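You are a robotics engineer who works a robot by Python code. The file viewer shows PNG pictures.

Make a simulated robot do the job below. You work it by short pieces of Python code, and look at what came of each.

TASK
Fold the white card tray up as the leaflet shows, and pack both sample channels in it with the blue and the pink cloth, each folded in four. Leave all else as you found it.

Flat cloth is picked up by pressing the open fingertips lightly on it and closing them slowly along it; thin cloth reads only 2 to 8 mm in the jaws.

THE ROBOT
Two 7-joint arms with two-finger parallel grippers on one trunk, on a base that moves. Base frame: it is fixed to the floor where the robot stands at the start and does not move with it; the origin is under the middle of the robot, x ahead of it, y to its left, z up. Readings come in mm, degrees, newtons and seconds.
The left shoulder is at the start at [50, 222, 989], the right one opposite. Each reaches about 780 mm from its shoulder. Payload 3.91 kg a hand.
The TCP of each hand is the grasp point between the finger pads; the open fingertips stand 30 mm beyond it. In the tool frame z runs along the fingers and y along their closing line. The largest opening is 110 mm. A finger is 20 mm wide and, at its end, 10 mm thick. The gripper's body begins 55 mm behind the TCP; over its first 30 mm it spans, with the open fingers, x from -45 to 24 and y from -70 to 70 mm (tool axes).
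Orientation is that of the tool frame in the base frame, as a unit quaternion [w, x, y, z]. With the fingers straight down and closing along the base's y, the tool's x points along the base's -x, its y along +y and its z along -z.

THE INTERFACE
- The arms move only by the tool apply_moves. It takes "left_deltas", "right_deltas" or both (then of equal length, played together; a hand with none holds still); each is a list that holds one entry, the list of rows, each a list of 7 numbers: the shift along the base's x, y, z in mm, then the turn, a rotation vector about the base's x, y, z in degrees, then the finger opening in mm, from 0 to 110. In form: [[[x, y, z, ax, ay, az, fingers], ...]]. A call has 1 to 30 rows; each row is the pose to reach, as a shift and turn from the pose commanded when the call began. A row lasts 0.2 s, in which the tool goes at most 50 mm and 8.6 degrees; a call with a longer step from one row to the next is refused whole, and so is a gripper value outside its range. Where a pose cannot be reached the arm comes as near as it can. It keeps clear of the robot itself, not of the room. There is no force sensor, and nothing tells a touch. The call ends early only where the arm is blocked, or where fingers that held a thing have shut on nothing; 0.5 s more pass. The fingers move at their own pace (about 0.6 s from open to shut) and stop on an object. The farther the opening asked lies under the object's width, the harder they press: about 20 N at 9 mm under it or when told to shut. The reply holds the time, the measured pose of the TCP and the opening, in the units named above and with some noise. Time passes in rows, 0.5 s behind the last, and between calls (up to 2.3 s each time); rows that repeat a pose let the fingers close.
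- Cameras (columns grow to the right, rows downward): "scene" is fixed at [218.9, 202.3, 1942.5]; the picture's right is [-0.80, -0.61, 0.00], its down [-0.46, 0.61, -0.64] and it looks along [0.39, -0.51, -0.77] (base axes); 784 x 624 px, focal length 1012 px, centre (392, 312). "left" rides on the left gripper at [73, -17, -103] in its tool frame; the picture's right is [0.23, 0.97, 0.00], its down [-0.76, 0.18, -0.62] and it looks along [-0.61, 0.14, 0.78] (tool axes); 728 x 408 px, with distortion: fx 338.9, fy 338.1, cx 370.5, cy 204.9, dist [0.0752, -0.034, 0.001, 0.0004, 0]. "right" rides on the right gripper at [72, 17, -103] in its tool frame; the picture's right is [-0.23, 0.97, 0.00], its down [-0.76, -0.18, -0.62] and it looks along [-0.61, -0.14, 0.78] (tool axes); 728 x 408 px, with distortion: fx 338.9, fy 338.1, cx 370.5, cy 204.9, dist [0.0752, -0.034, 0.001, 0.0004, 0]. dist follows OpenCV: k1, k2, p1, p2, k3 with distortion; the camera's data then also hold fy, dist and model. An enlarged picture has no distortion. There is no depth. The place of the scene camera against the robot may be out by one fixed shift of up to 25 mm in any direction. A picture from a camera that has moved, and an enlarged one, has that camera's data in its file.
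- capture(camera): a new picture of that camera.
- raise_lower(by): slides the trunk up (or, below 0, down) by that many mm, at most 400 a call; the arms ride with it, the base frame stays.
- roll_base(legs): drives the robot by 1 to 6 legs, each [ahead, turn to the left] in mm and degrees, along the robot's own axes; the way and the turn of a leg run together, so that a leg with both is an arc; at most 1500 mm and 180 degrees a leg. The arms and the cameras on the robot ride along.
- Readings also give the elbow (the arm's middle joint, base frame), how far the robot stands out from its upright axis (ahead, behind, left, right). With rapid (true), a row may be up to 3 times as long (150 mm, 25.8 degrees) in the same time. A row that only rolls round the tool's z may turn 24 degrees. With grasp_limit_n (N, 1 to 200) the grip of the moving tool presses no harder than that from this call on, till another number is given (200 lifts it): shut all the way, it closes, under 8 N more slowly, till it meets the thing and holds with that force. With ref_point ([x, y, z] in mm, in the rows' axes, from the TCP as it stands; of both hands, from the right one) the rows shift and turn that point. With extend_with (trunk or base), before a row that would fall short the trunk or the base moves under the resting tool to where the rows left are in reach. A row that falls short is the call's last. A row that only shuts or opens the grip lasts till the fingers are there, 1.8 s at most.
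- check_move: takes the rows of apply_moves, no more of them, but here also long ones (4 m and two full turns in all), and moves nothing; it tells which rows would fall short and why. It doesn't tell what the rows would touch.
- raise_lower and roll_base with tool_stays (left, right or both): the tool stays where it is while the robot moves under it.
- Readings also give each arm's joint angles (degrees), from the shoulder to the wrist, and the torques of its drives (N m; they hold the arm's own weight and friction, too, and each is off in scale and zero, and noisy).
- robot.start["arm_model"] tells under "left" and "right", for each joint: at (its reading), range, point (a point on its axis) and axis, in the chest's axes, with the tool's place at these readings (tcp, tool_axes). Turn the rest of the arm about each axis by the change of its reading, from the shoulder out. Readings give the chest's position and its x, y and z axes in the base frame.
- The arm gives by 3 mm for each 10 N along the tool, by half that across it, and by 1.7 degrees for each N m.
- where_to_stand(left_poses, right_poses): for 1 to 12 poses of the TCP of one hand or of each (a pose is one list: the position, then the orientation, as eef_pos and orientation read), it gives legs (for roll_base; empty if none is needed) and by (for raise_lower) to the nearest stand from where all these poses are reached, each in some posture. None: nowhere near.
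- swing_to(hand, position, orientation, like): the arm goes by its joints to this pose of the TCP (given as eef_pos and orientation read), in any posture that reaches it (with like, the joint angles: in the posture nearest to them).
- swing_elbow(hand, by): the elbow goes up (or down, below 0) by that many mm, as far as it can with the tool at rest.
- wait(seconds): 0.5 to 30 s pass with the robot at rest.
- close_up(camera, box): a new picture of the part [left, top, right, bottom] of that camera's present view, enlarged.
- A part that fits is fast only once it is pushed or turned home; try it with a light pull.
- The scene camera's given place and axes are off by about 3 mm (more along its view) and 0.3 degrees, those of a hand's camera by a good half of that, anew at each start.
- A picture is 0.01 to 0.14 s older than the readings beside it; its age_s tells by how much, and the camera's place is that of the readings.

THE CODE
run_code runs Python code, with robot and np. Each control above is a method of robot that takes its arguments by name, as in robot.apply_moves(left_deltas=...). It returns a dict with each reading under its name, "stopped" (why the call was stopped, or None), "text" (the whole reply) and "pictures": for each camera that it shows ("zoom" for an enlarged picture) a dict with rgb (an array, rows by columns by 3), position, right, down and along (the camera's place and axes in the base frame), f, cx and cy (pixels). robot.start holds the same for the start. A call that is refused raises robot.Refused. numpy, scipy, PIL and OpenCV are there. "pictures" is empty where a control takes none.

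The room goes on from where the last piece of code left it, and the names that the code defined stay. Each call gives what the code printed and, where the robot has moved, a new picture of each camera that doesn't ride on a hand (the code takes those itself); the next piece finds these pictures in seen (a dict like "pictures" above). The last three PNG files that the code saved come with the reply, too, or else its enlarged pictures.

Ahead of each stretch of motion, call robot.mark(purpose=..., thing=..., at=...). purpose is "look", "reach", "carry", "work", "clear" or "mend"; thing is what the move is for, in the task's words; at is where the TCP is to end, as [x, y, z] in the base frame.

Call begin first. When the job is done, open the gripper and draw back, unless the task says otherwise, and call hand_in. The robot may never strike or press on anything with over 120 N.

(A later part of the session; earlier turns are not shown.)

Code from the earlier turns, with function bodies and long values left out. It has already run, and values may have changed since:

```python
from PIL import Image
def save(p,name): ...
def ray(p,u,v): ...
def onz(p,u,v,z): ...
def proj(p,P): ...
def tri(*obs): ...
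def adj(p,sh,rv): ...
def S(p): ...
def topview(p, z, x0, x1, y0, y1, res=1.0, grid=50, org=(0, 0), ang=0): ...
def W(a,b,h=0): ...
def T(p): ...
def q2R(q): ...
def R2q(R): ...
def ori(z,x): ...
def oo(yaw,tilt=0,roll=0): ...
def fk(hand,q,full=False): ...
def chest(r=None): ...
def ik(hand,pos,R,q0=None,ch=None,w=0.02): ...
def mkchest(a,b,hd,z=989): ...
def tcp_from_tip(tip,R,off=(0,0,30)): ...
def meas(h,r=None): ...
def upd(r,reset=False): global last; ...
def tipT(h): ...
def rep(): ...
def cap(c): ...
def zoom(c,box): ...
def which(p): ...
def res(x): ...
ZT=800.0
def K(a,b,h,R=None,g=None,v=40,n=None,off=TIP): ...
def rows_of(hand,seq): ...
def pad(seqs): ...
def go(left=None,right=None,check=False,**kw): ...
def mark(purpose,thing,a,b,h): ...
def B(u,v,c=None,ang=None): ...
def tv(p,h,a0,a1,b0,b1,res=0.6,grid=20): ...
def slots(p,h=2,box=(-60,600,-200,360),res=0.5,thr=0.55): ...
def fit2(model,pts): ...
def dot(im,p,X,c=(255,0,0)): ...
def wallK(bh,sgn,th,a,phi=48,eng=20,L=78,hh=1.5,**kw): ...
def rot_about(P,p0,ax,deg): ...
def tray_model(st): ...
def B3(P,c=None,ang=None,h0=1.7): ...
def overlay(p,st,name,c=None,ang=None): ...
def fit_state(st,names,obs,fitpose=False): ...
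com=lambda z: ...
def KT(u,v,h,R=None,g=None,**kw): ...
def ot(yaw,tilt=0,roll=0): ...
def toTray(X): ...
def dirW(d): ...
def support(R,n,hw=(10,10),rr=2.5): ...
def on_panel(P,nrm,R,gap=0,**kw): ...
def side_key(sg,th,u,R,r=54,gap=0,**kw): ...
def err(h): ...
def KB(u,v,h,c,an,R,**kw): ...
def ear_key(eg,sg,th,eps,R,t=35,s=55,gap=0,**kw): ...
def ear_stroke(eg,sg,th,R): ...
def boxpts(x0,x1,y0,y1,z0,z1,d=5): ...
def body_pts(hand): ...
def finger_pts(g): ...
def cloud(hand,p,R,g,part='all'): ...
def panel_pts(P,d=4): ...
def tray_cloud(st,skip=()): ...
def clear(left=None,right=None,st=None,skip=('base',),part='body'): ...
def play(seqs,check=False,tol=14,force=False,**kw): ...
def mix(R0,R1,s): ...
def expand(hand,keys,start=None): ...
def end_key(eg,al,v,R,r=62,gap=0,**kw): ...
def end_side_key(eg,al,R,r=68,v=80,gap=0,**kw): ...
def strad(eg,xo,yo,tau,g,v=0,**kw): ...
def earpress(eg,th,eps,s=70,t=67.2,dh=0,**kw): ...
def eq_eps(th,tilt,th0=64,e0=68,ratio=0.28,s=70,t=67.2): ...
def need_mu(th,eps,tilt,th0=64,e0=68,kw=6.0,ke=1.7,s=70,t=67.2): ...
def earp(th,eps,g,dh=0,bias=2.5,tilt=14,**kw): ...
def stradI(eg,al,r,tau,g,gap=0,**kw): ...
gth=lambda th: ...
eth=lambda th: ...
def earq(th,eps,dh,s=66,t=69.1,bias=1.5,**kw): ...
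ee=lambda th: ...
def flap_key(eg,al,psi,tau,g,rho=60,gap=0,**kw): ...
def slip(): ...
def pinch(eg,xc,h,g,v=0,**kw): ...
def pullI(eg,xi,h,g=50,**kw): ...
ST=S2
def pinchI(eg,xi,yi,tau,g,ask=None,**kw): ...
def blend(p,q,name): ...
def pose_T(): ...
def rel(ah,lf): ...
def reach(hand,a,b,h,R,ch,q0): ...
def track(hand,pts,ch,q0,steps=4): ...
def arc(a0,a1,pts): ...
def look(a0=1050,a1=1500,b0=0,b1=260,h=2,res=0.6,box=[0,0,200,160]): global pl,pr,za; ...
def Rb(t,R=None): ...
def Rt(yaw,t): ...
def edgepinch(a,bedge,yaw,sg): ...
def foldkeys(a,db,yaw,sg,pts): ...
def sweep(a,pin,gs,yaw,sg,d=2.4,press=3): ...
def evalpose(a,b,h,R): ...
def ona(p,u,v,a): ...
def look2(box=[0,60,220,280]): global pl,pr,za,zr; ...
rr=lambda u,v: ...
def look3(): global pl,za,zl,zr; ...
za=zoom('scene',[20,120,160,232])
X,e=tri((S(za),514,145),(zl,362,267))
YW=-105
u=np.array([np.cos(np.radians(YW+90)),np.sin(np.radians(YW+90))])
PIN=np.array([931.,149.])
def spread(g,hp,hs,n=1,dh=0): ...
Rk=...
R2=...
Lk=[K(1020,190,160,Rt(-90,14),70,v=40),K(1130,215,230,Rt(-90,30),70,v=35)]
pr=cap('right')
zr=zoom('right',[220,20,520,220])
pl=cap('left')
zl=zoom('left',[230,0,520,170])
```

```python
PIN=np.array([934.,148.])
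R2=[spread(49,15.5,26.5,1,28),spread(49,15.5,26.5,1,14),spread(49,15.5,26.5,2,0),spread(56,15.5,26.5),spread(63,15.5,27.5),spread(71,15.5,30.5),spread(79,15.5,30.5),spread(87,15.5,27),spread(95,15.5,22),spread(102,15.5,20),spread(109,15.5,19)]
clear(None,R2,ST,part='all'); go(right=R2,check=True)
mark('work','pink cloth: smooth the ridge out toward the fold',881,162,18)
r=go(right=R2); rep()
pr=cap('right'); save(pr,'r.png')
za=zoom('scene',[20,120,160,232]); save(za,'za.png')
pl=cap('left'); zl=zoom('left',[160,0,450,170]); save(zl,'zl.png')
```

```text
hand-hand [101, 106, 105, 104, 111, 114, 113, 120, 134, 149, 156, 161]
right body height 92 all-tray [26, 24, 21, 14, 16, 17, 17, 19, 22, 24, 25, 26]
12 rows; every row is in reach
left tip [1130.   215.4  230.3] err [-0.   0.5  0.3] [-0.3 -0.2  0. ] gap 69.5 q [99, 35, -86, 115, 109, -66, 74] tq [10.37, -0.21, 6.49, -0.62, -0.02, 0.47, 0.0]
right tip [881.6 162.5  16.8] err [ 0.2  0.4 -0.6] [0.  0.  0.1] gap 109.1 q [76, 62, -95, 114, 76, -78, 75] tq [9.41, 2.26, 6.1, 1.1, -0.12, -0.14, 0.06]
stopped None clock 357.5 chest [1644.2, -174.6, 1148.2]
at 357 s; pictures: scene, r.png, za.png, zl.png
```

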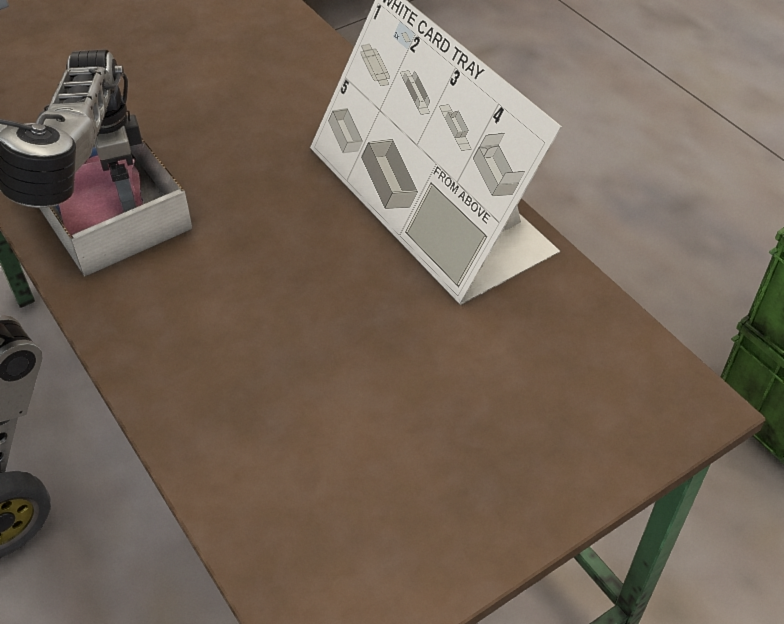

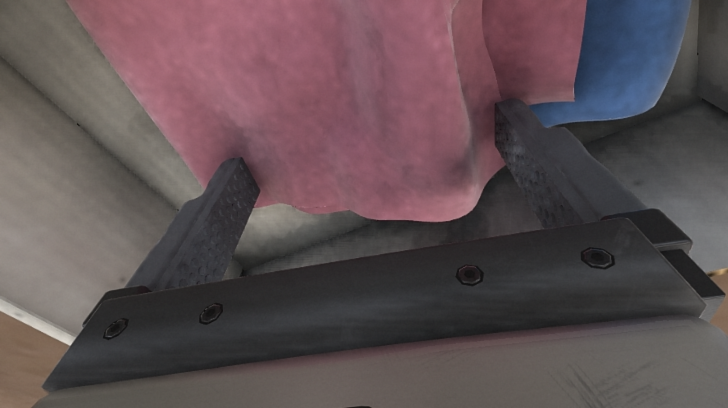

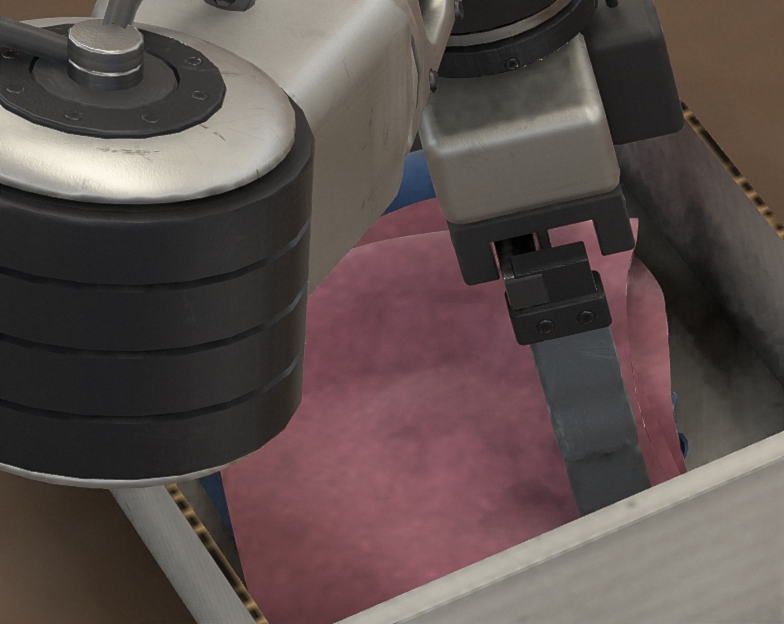

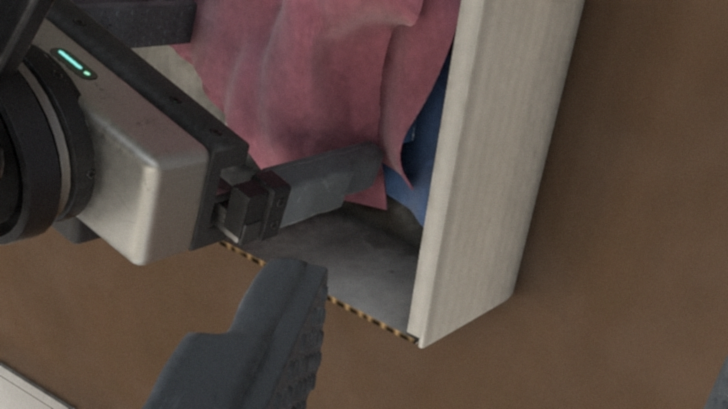

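```python
Rk=[spread(109,15.5,19,1,12),spread(109,15.5,19,1,40),K(882,170,100,Rt(-100,0),100,n=1),K(880,182,135,Rt(-94,0),100,n=1)]
clear(None,Rk,ST,part='all'); go(right=Rk,check=True)
mark('clear','pink cloth',880,182,135)
r=go(right=Rk); rep()
pr=cap('right'); save(pr,'r.png')
pl=cap('left'); zl=zoom('left',[160,0,450,170]); save(zl,'zl.png')
za=zoom('scene',[20,120,160,232])
Image.fromarray(np.hstack([tv(q,30,760,1040,90,300,0.55,20) for q in(pr,pl,S(za))])).save('t.png')
```

```text
hand-hand [156, 148, 138, 139]
right body height 112 all-tray [26, 28, 49, 82]
4 rows; every row is in reach
left tip [1129.9  215.4  230.2] err [-0.2  0.6  0.2] [-0.3 -0.2  0. ] gap 69.5 q [99, 35, -86, 116, 108, -66, 74] tq [10.85, 0.15, 6.28, -0.65, -0.02, 0.45, -0.03]
right tip [879.6 182.7 135.4] err [-0.3  0.8  0.4] [-0.2  0.3 -0.1] gap 99.9 q [88, 68, -86, 124, 90, -92, 66] tq [8.2, 0.66, 5.91, -0.43, -0.08, 0.06, 0.04]
stopped None clock 358.9 chest [1644.1, -174.5, 1150.3]
at 359 s; pictures: scene, r.png, zl.png, t.png
```

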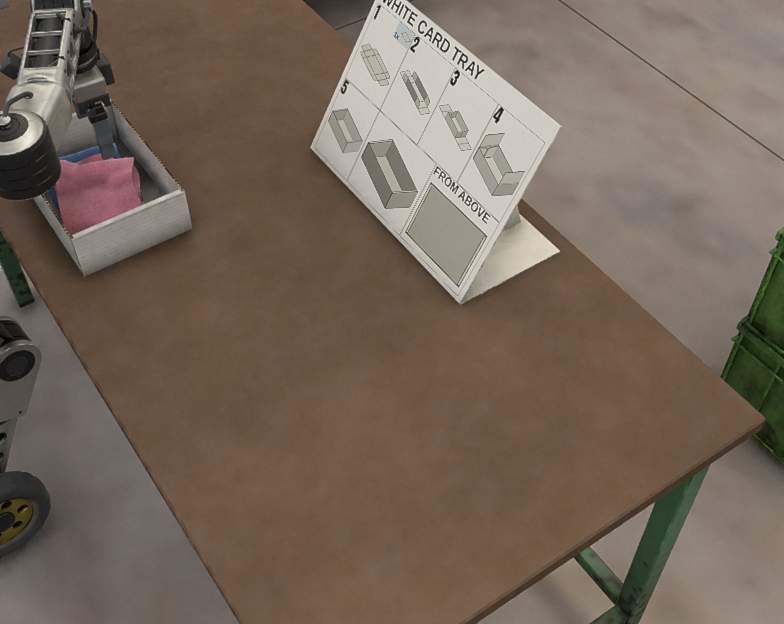

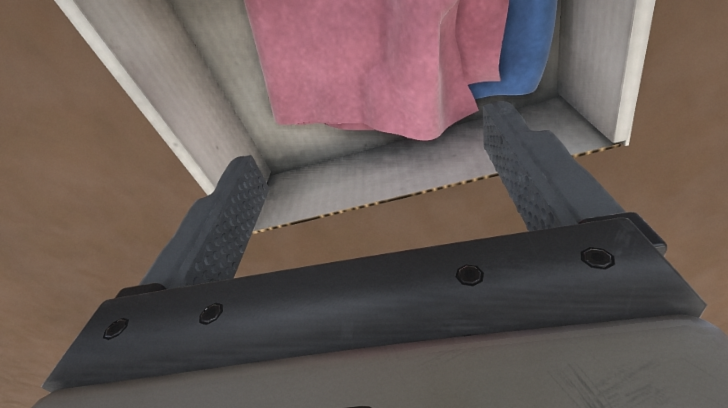

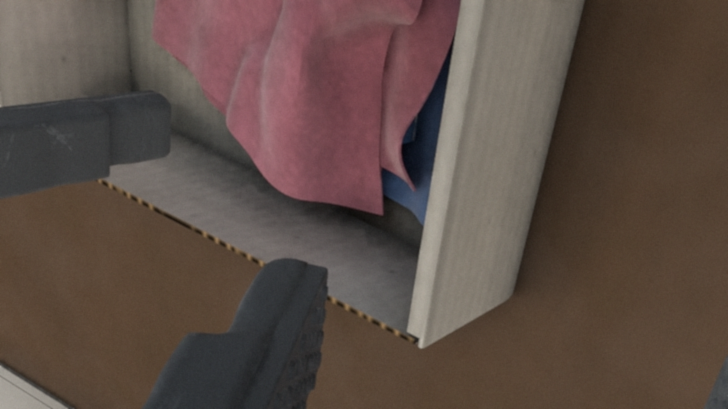

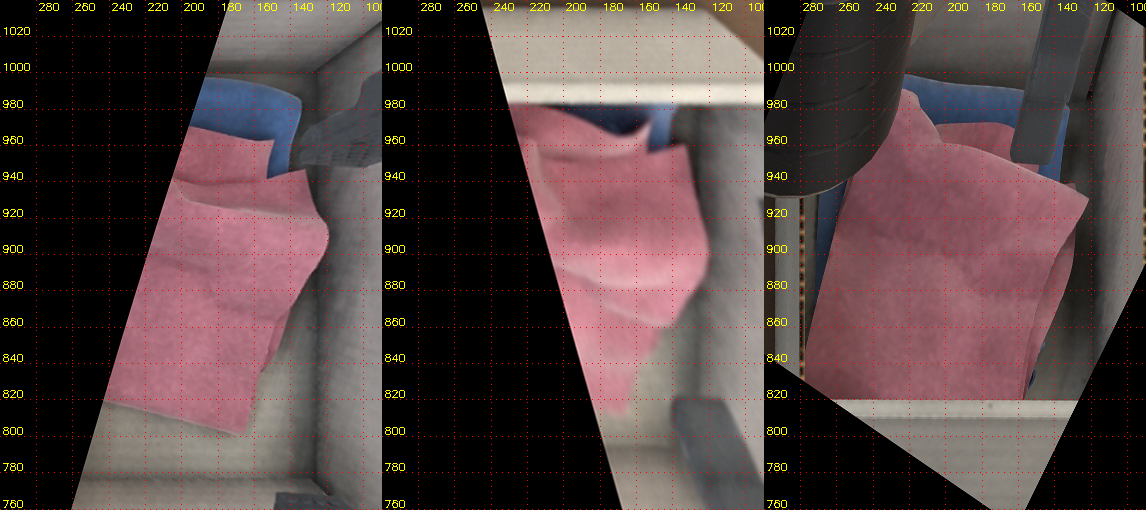

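```python
zr=zoom('right',[380,40,540,160]); save(zr,'zr.png')
for n,o in dict(C=[(pr,479,111),(zl,383,214)],B=[(pr,501,80),(zl,415,190)],ridge=[(pr,420,139),(zl,290,196)],fold=[(pr,277,124),(zl,154,38)]).items():
    X,e=tri(*o); print(n,T(X).round(1),e)
zl2=zoom('left',[270,40,350,100]); save(zl2,'zl2.png')
zb=zoom('scene',[85,130,160,210]); save(zb,'zb.png')
```

```text
C [950.4 125.2  15.3] [1.1, 1.1]
B [967.5 144.3  16.3] [0.8, 0.8]
ridge [902.1 120.   27. ] [0.4, 0.4]
fold [794.9 160.7  13.8] [0.5, 0.5]
at 359 s; pictures: zr.png, zl2.png, zb.png
```

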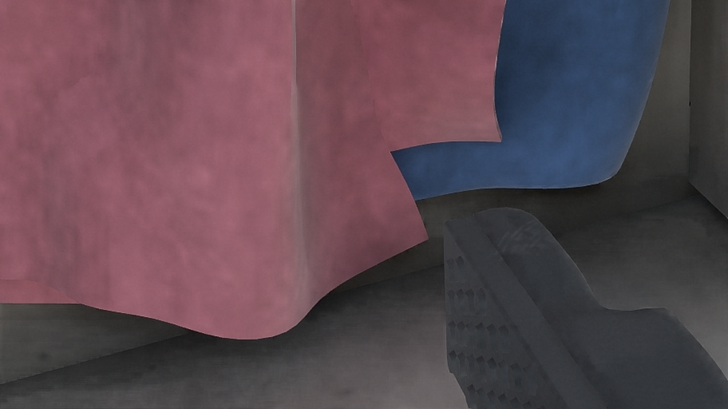

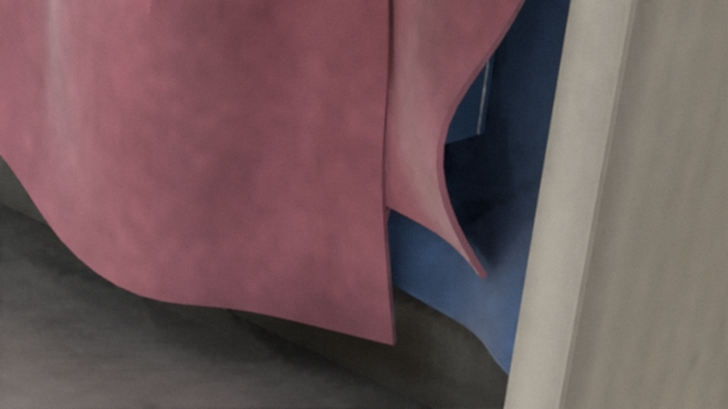

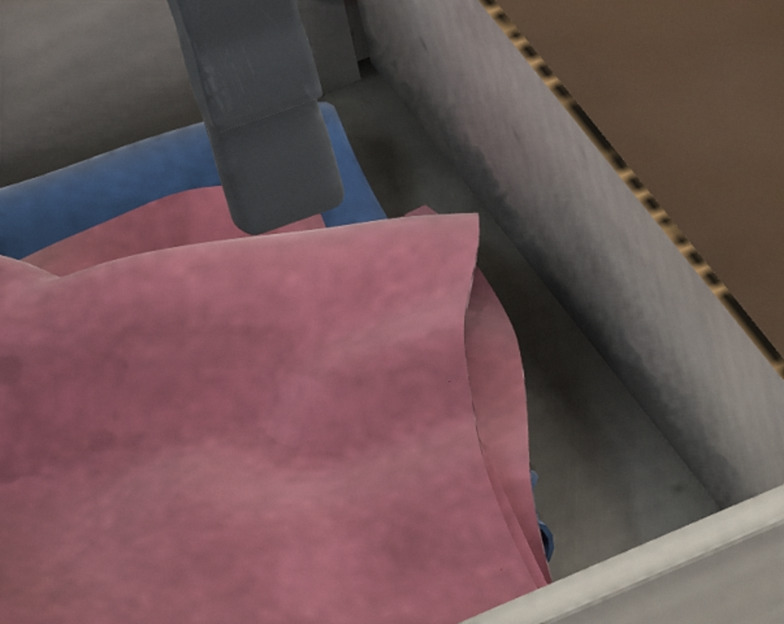

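```python
Rk=[K(830,192,160,oo(-76,7),100,v=40),K(740,240,178,oo(-52,17),100,v=45),K(650,330,185,oo(-30,28),100,v=45)]
clear(None,Rk,ST,part='all'); go(right=Rk,check=True)
mark('clear','packed tray',650,330,185)
r=go(right=Rk); rep()
za=zoom('scene',[0,70,230,290]); save(za,'za.png')
zr=zoom('right',[250,40,490,230]); Image.fromarray(zr['rgb'][::-1,::-1]).save('zr.png')
pl=cap('left'); save(pl,'l.png')
```

```text
hand-hand [158, 174, 190, 215, 241, 271, 303, 348, 391, 435]
right body height 226 all-tray [77, 76, 80, 83, 89, 96, 97, 101, 122, 153]
10 rows; every row is in reach
left tip [1130.   215.3  230.2] err [-0.1  0.5  0.2] [-0.3 -0.2  0. ] gap 69.5 q [99, 35, -86, 116, 108, -66, 74] tq [10.87, -0.19, 6.24, -0.63, -0.03, 0.42, 0.02]
right tip [649.8 331.5 184.7] err [-0.4  1.6 -0.4] [-0.2 -0.3  0.2] gap 99.9 q [101, 133, -88, 114, 115, -93, -69] tq [-3.57, -1.02, 6.17, 0.36, 0.24, 0.31, 0.06]
stopped None clock 361.3 chest [1644.2, -174.6, 1151.4]
at 361 s; pictures: scene, za.png, zr.png, l.png
```

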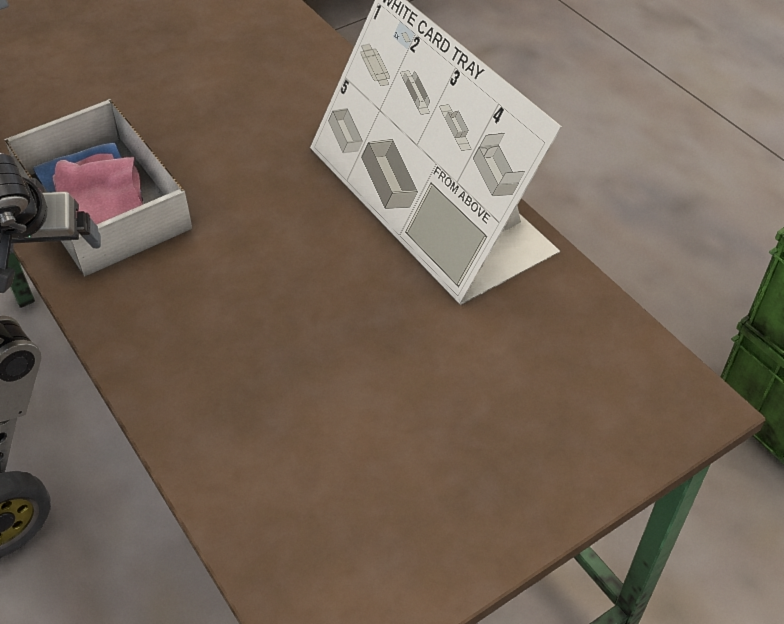

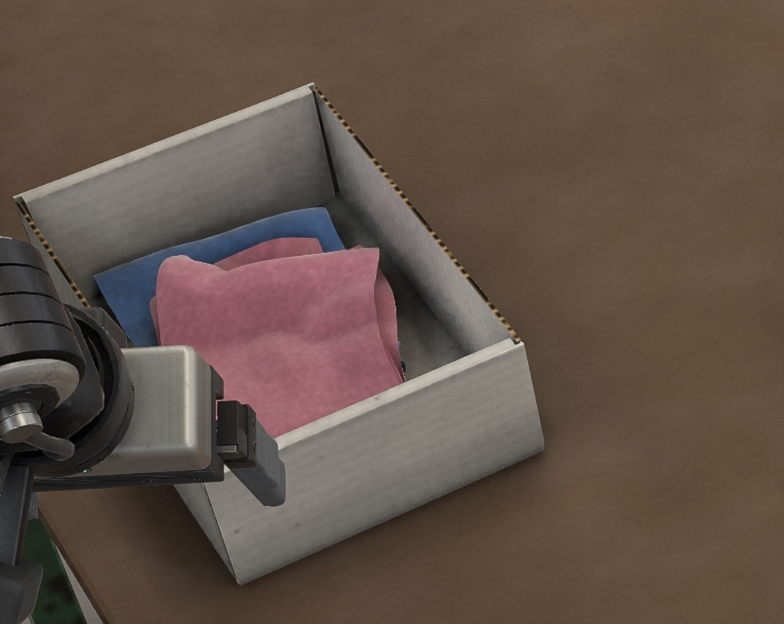

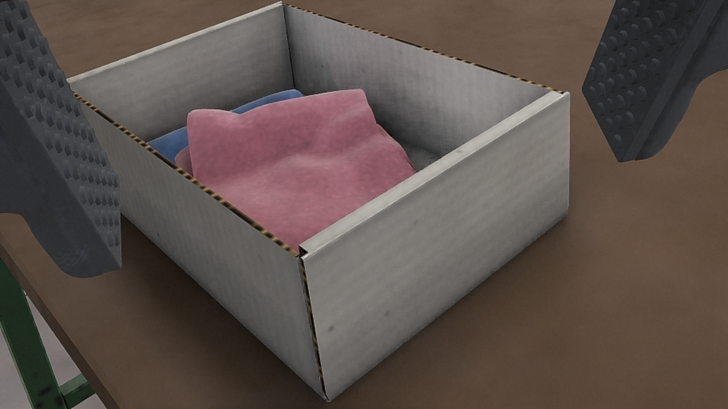

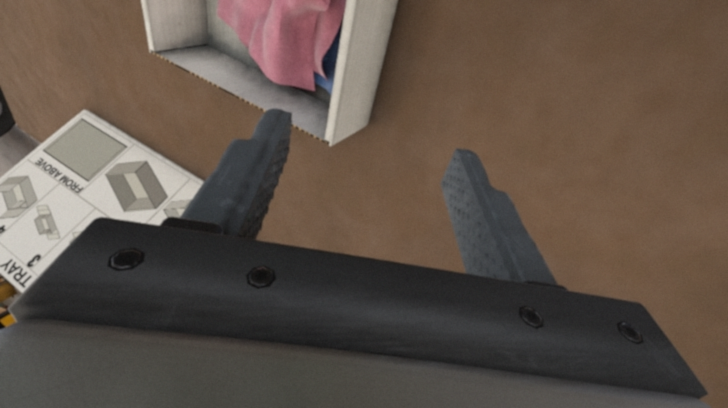

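```python
zf=zoom('scene',[300,0,570,310]); save(zf,'zf.png')
s0=robot.start['pictures']['scene']['rgb']; s1=cap('scene')['rgb']
Image.fromarray(np.hstack([s0,s1])).save('cmp.png')
zl=zoom('left',[130,0,410,160]); save(zl,'zl.png')
```

```text
at 361 s; pictures: zf.png, cmp.png, zl.png
```

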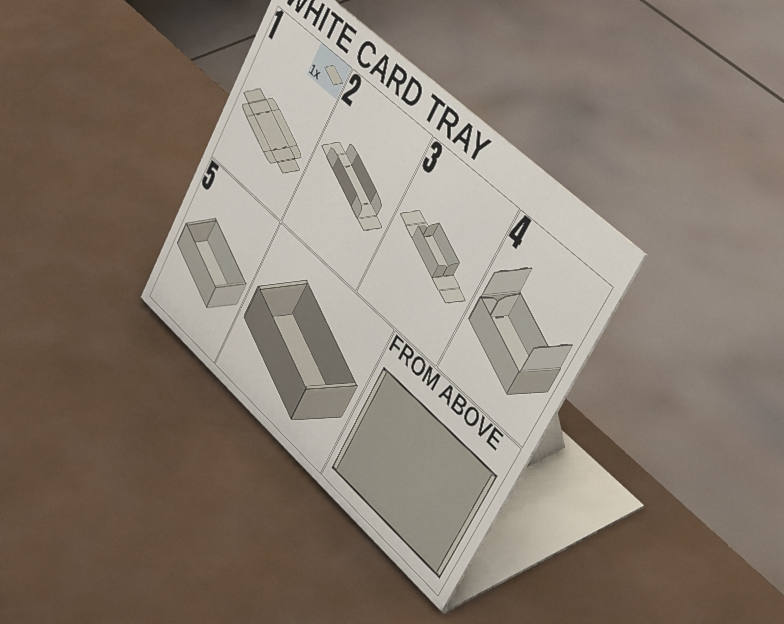

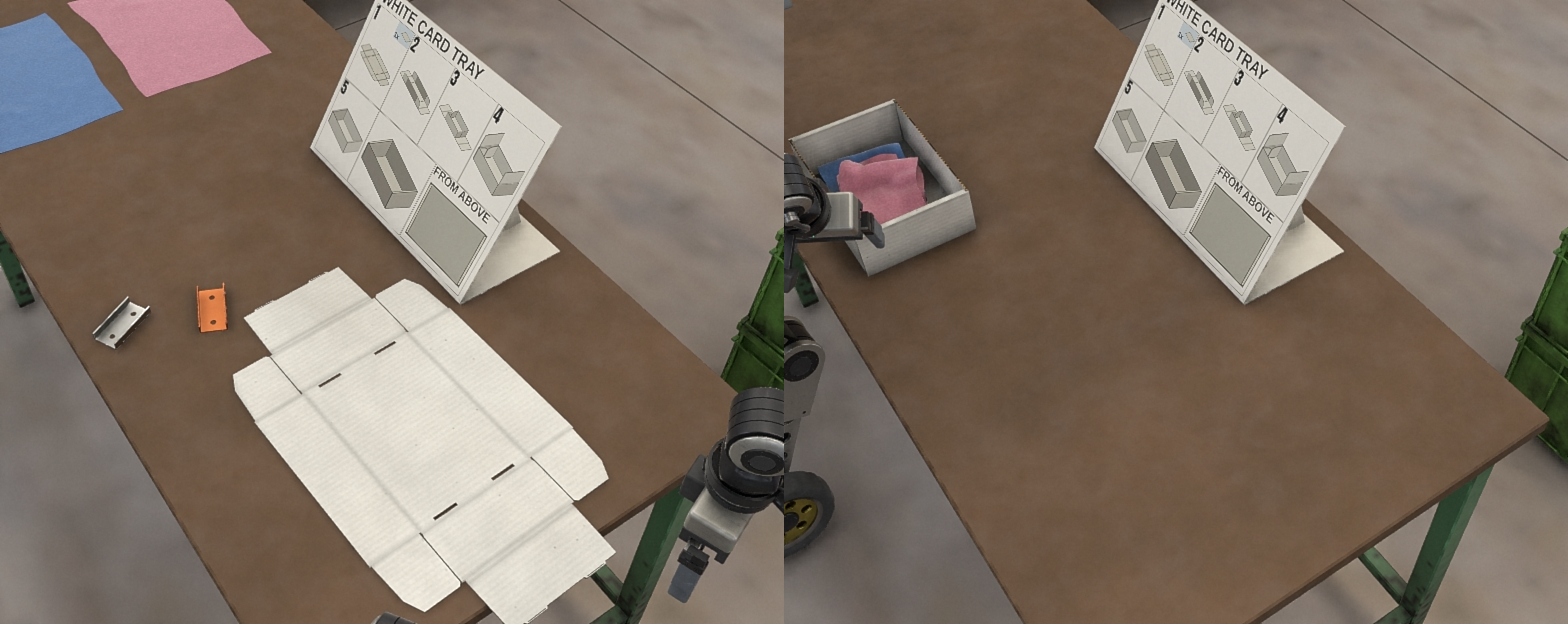

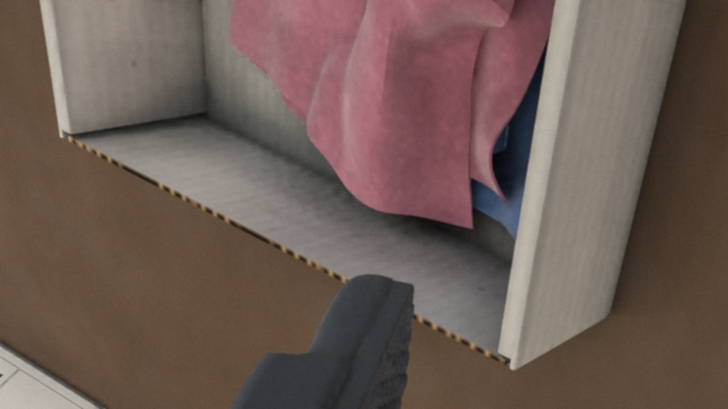

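Request:
hand_in()

```text
Handed in.
```

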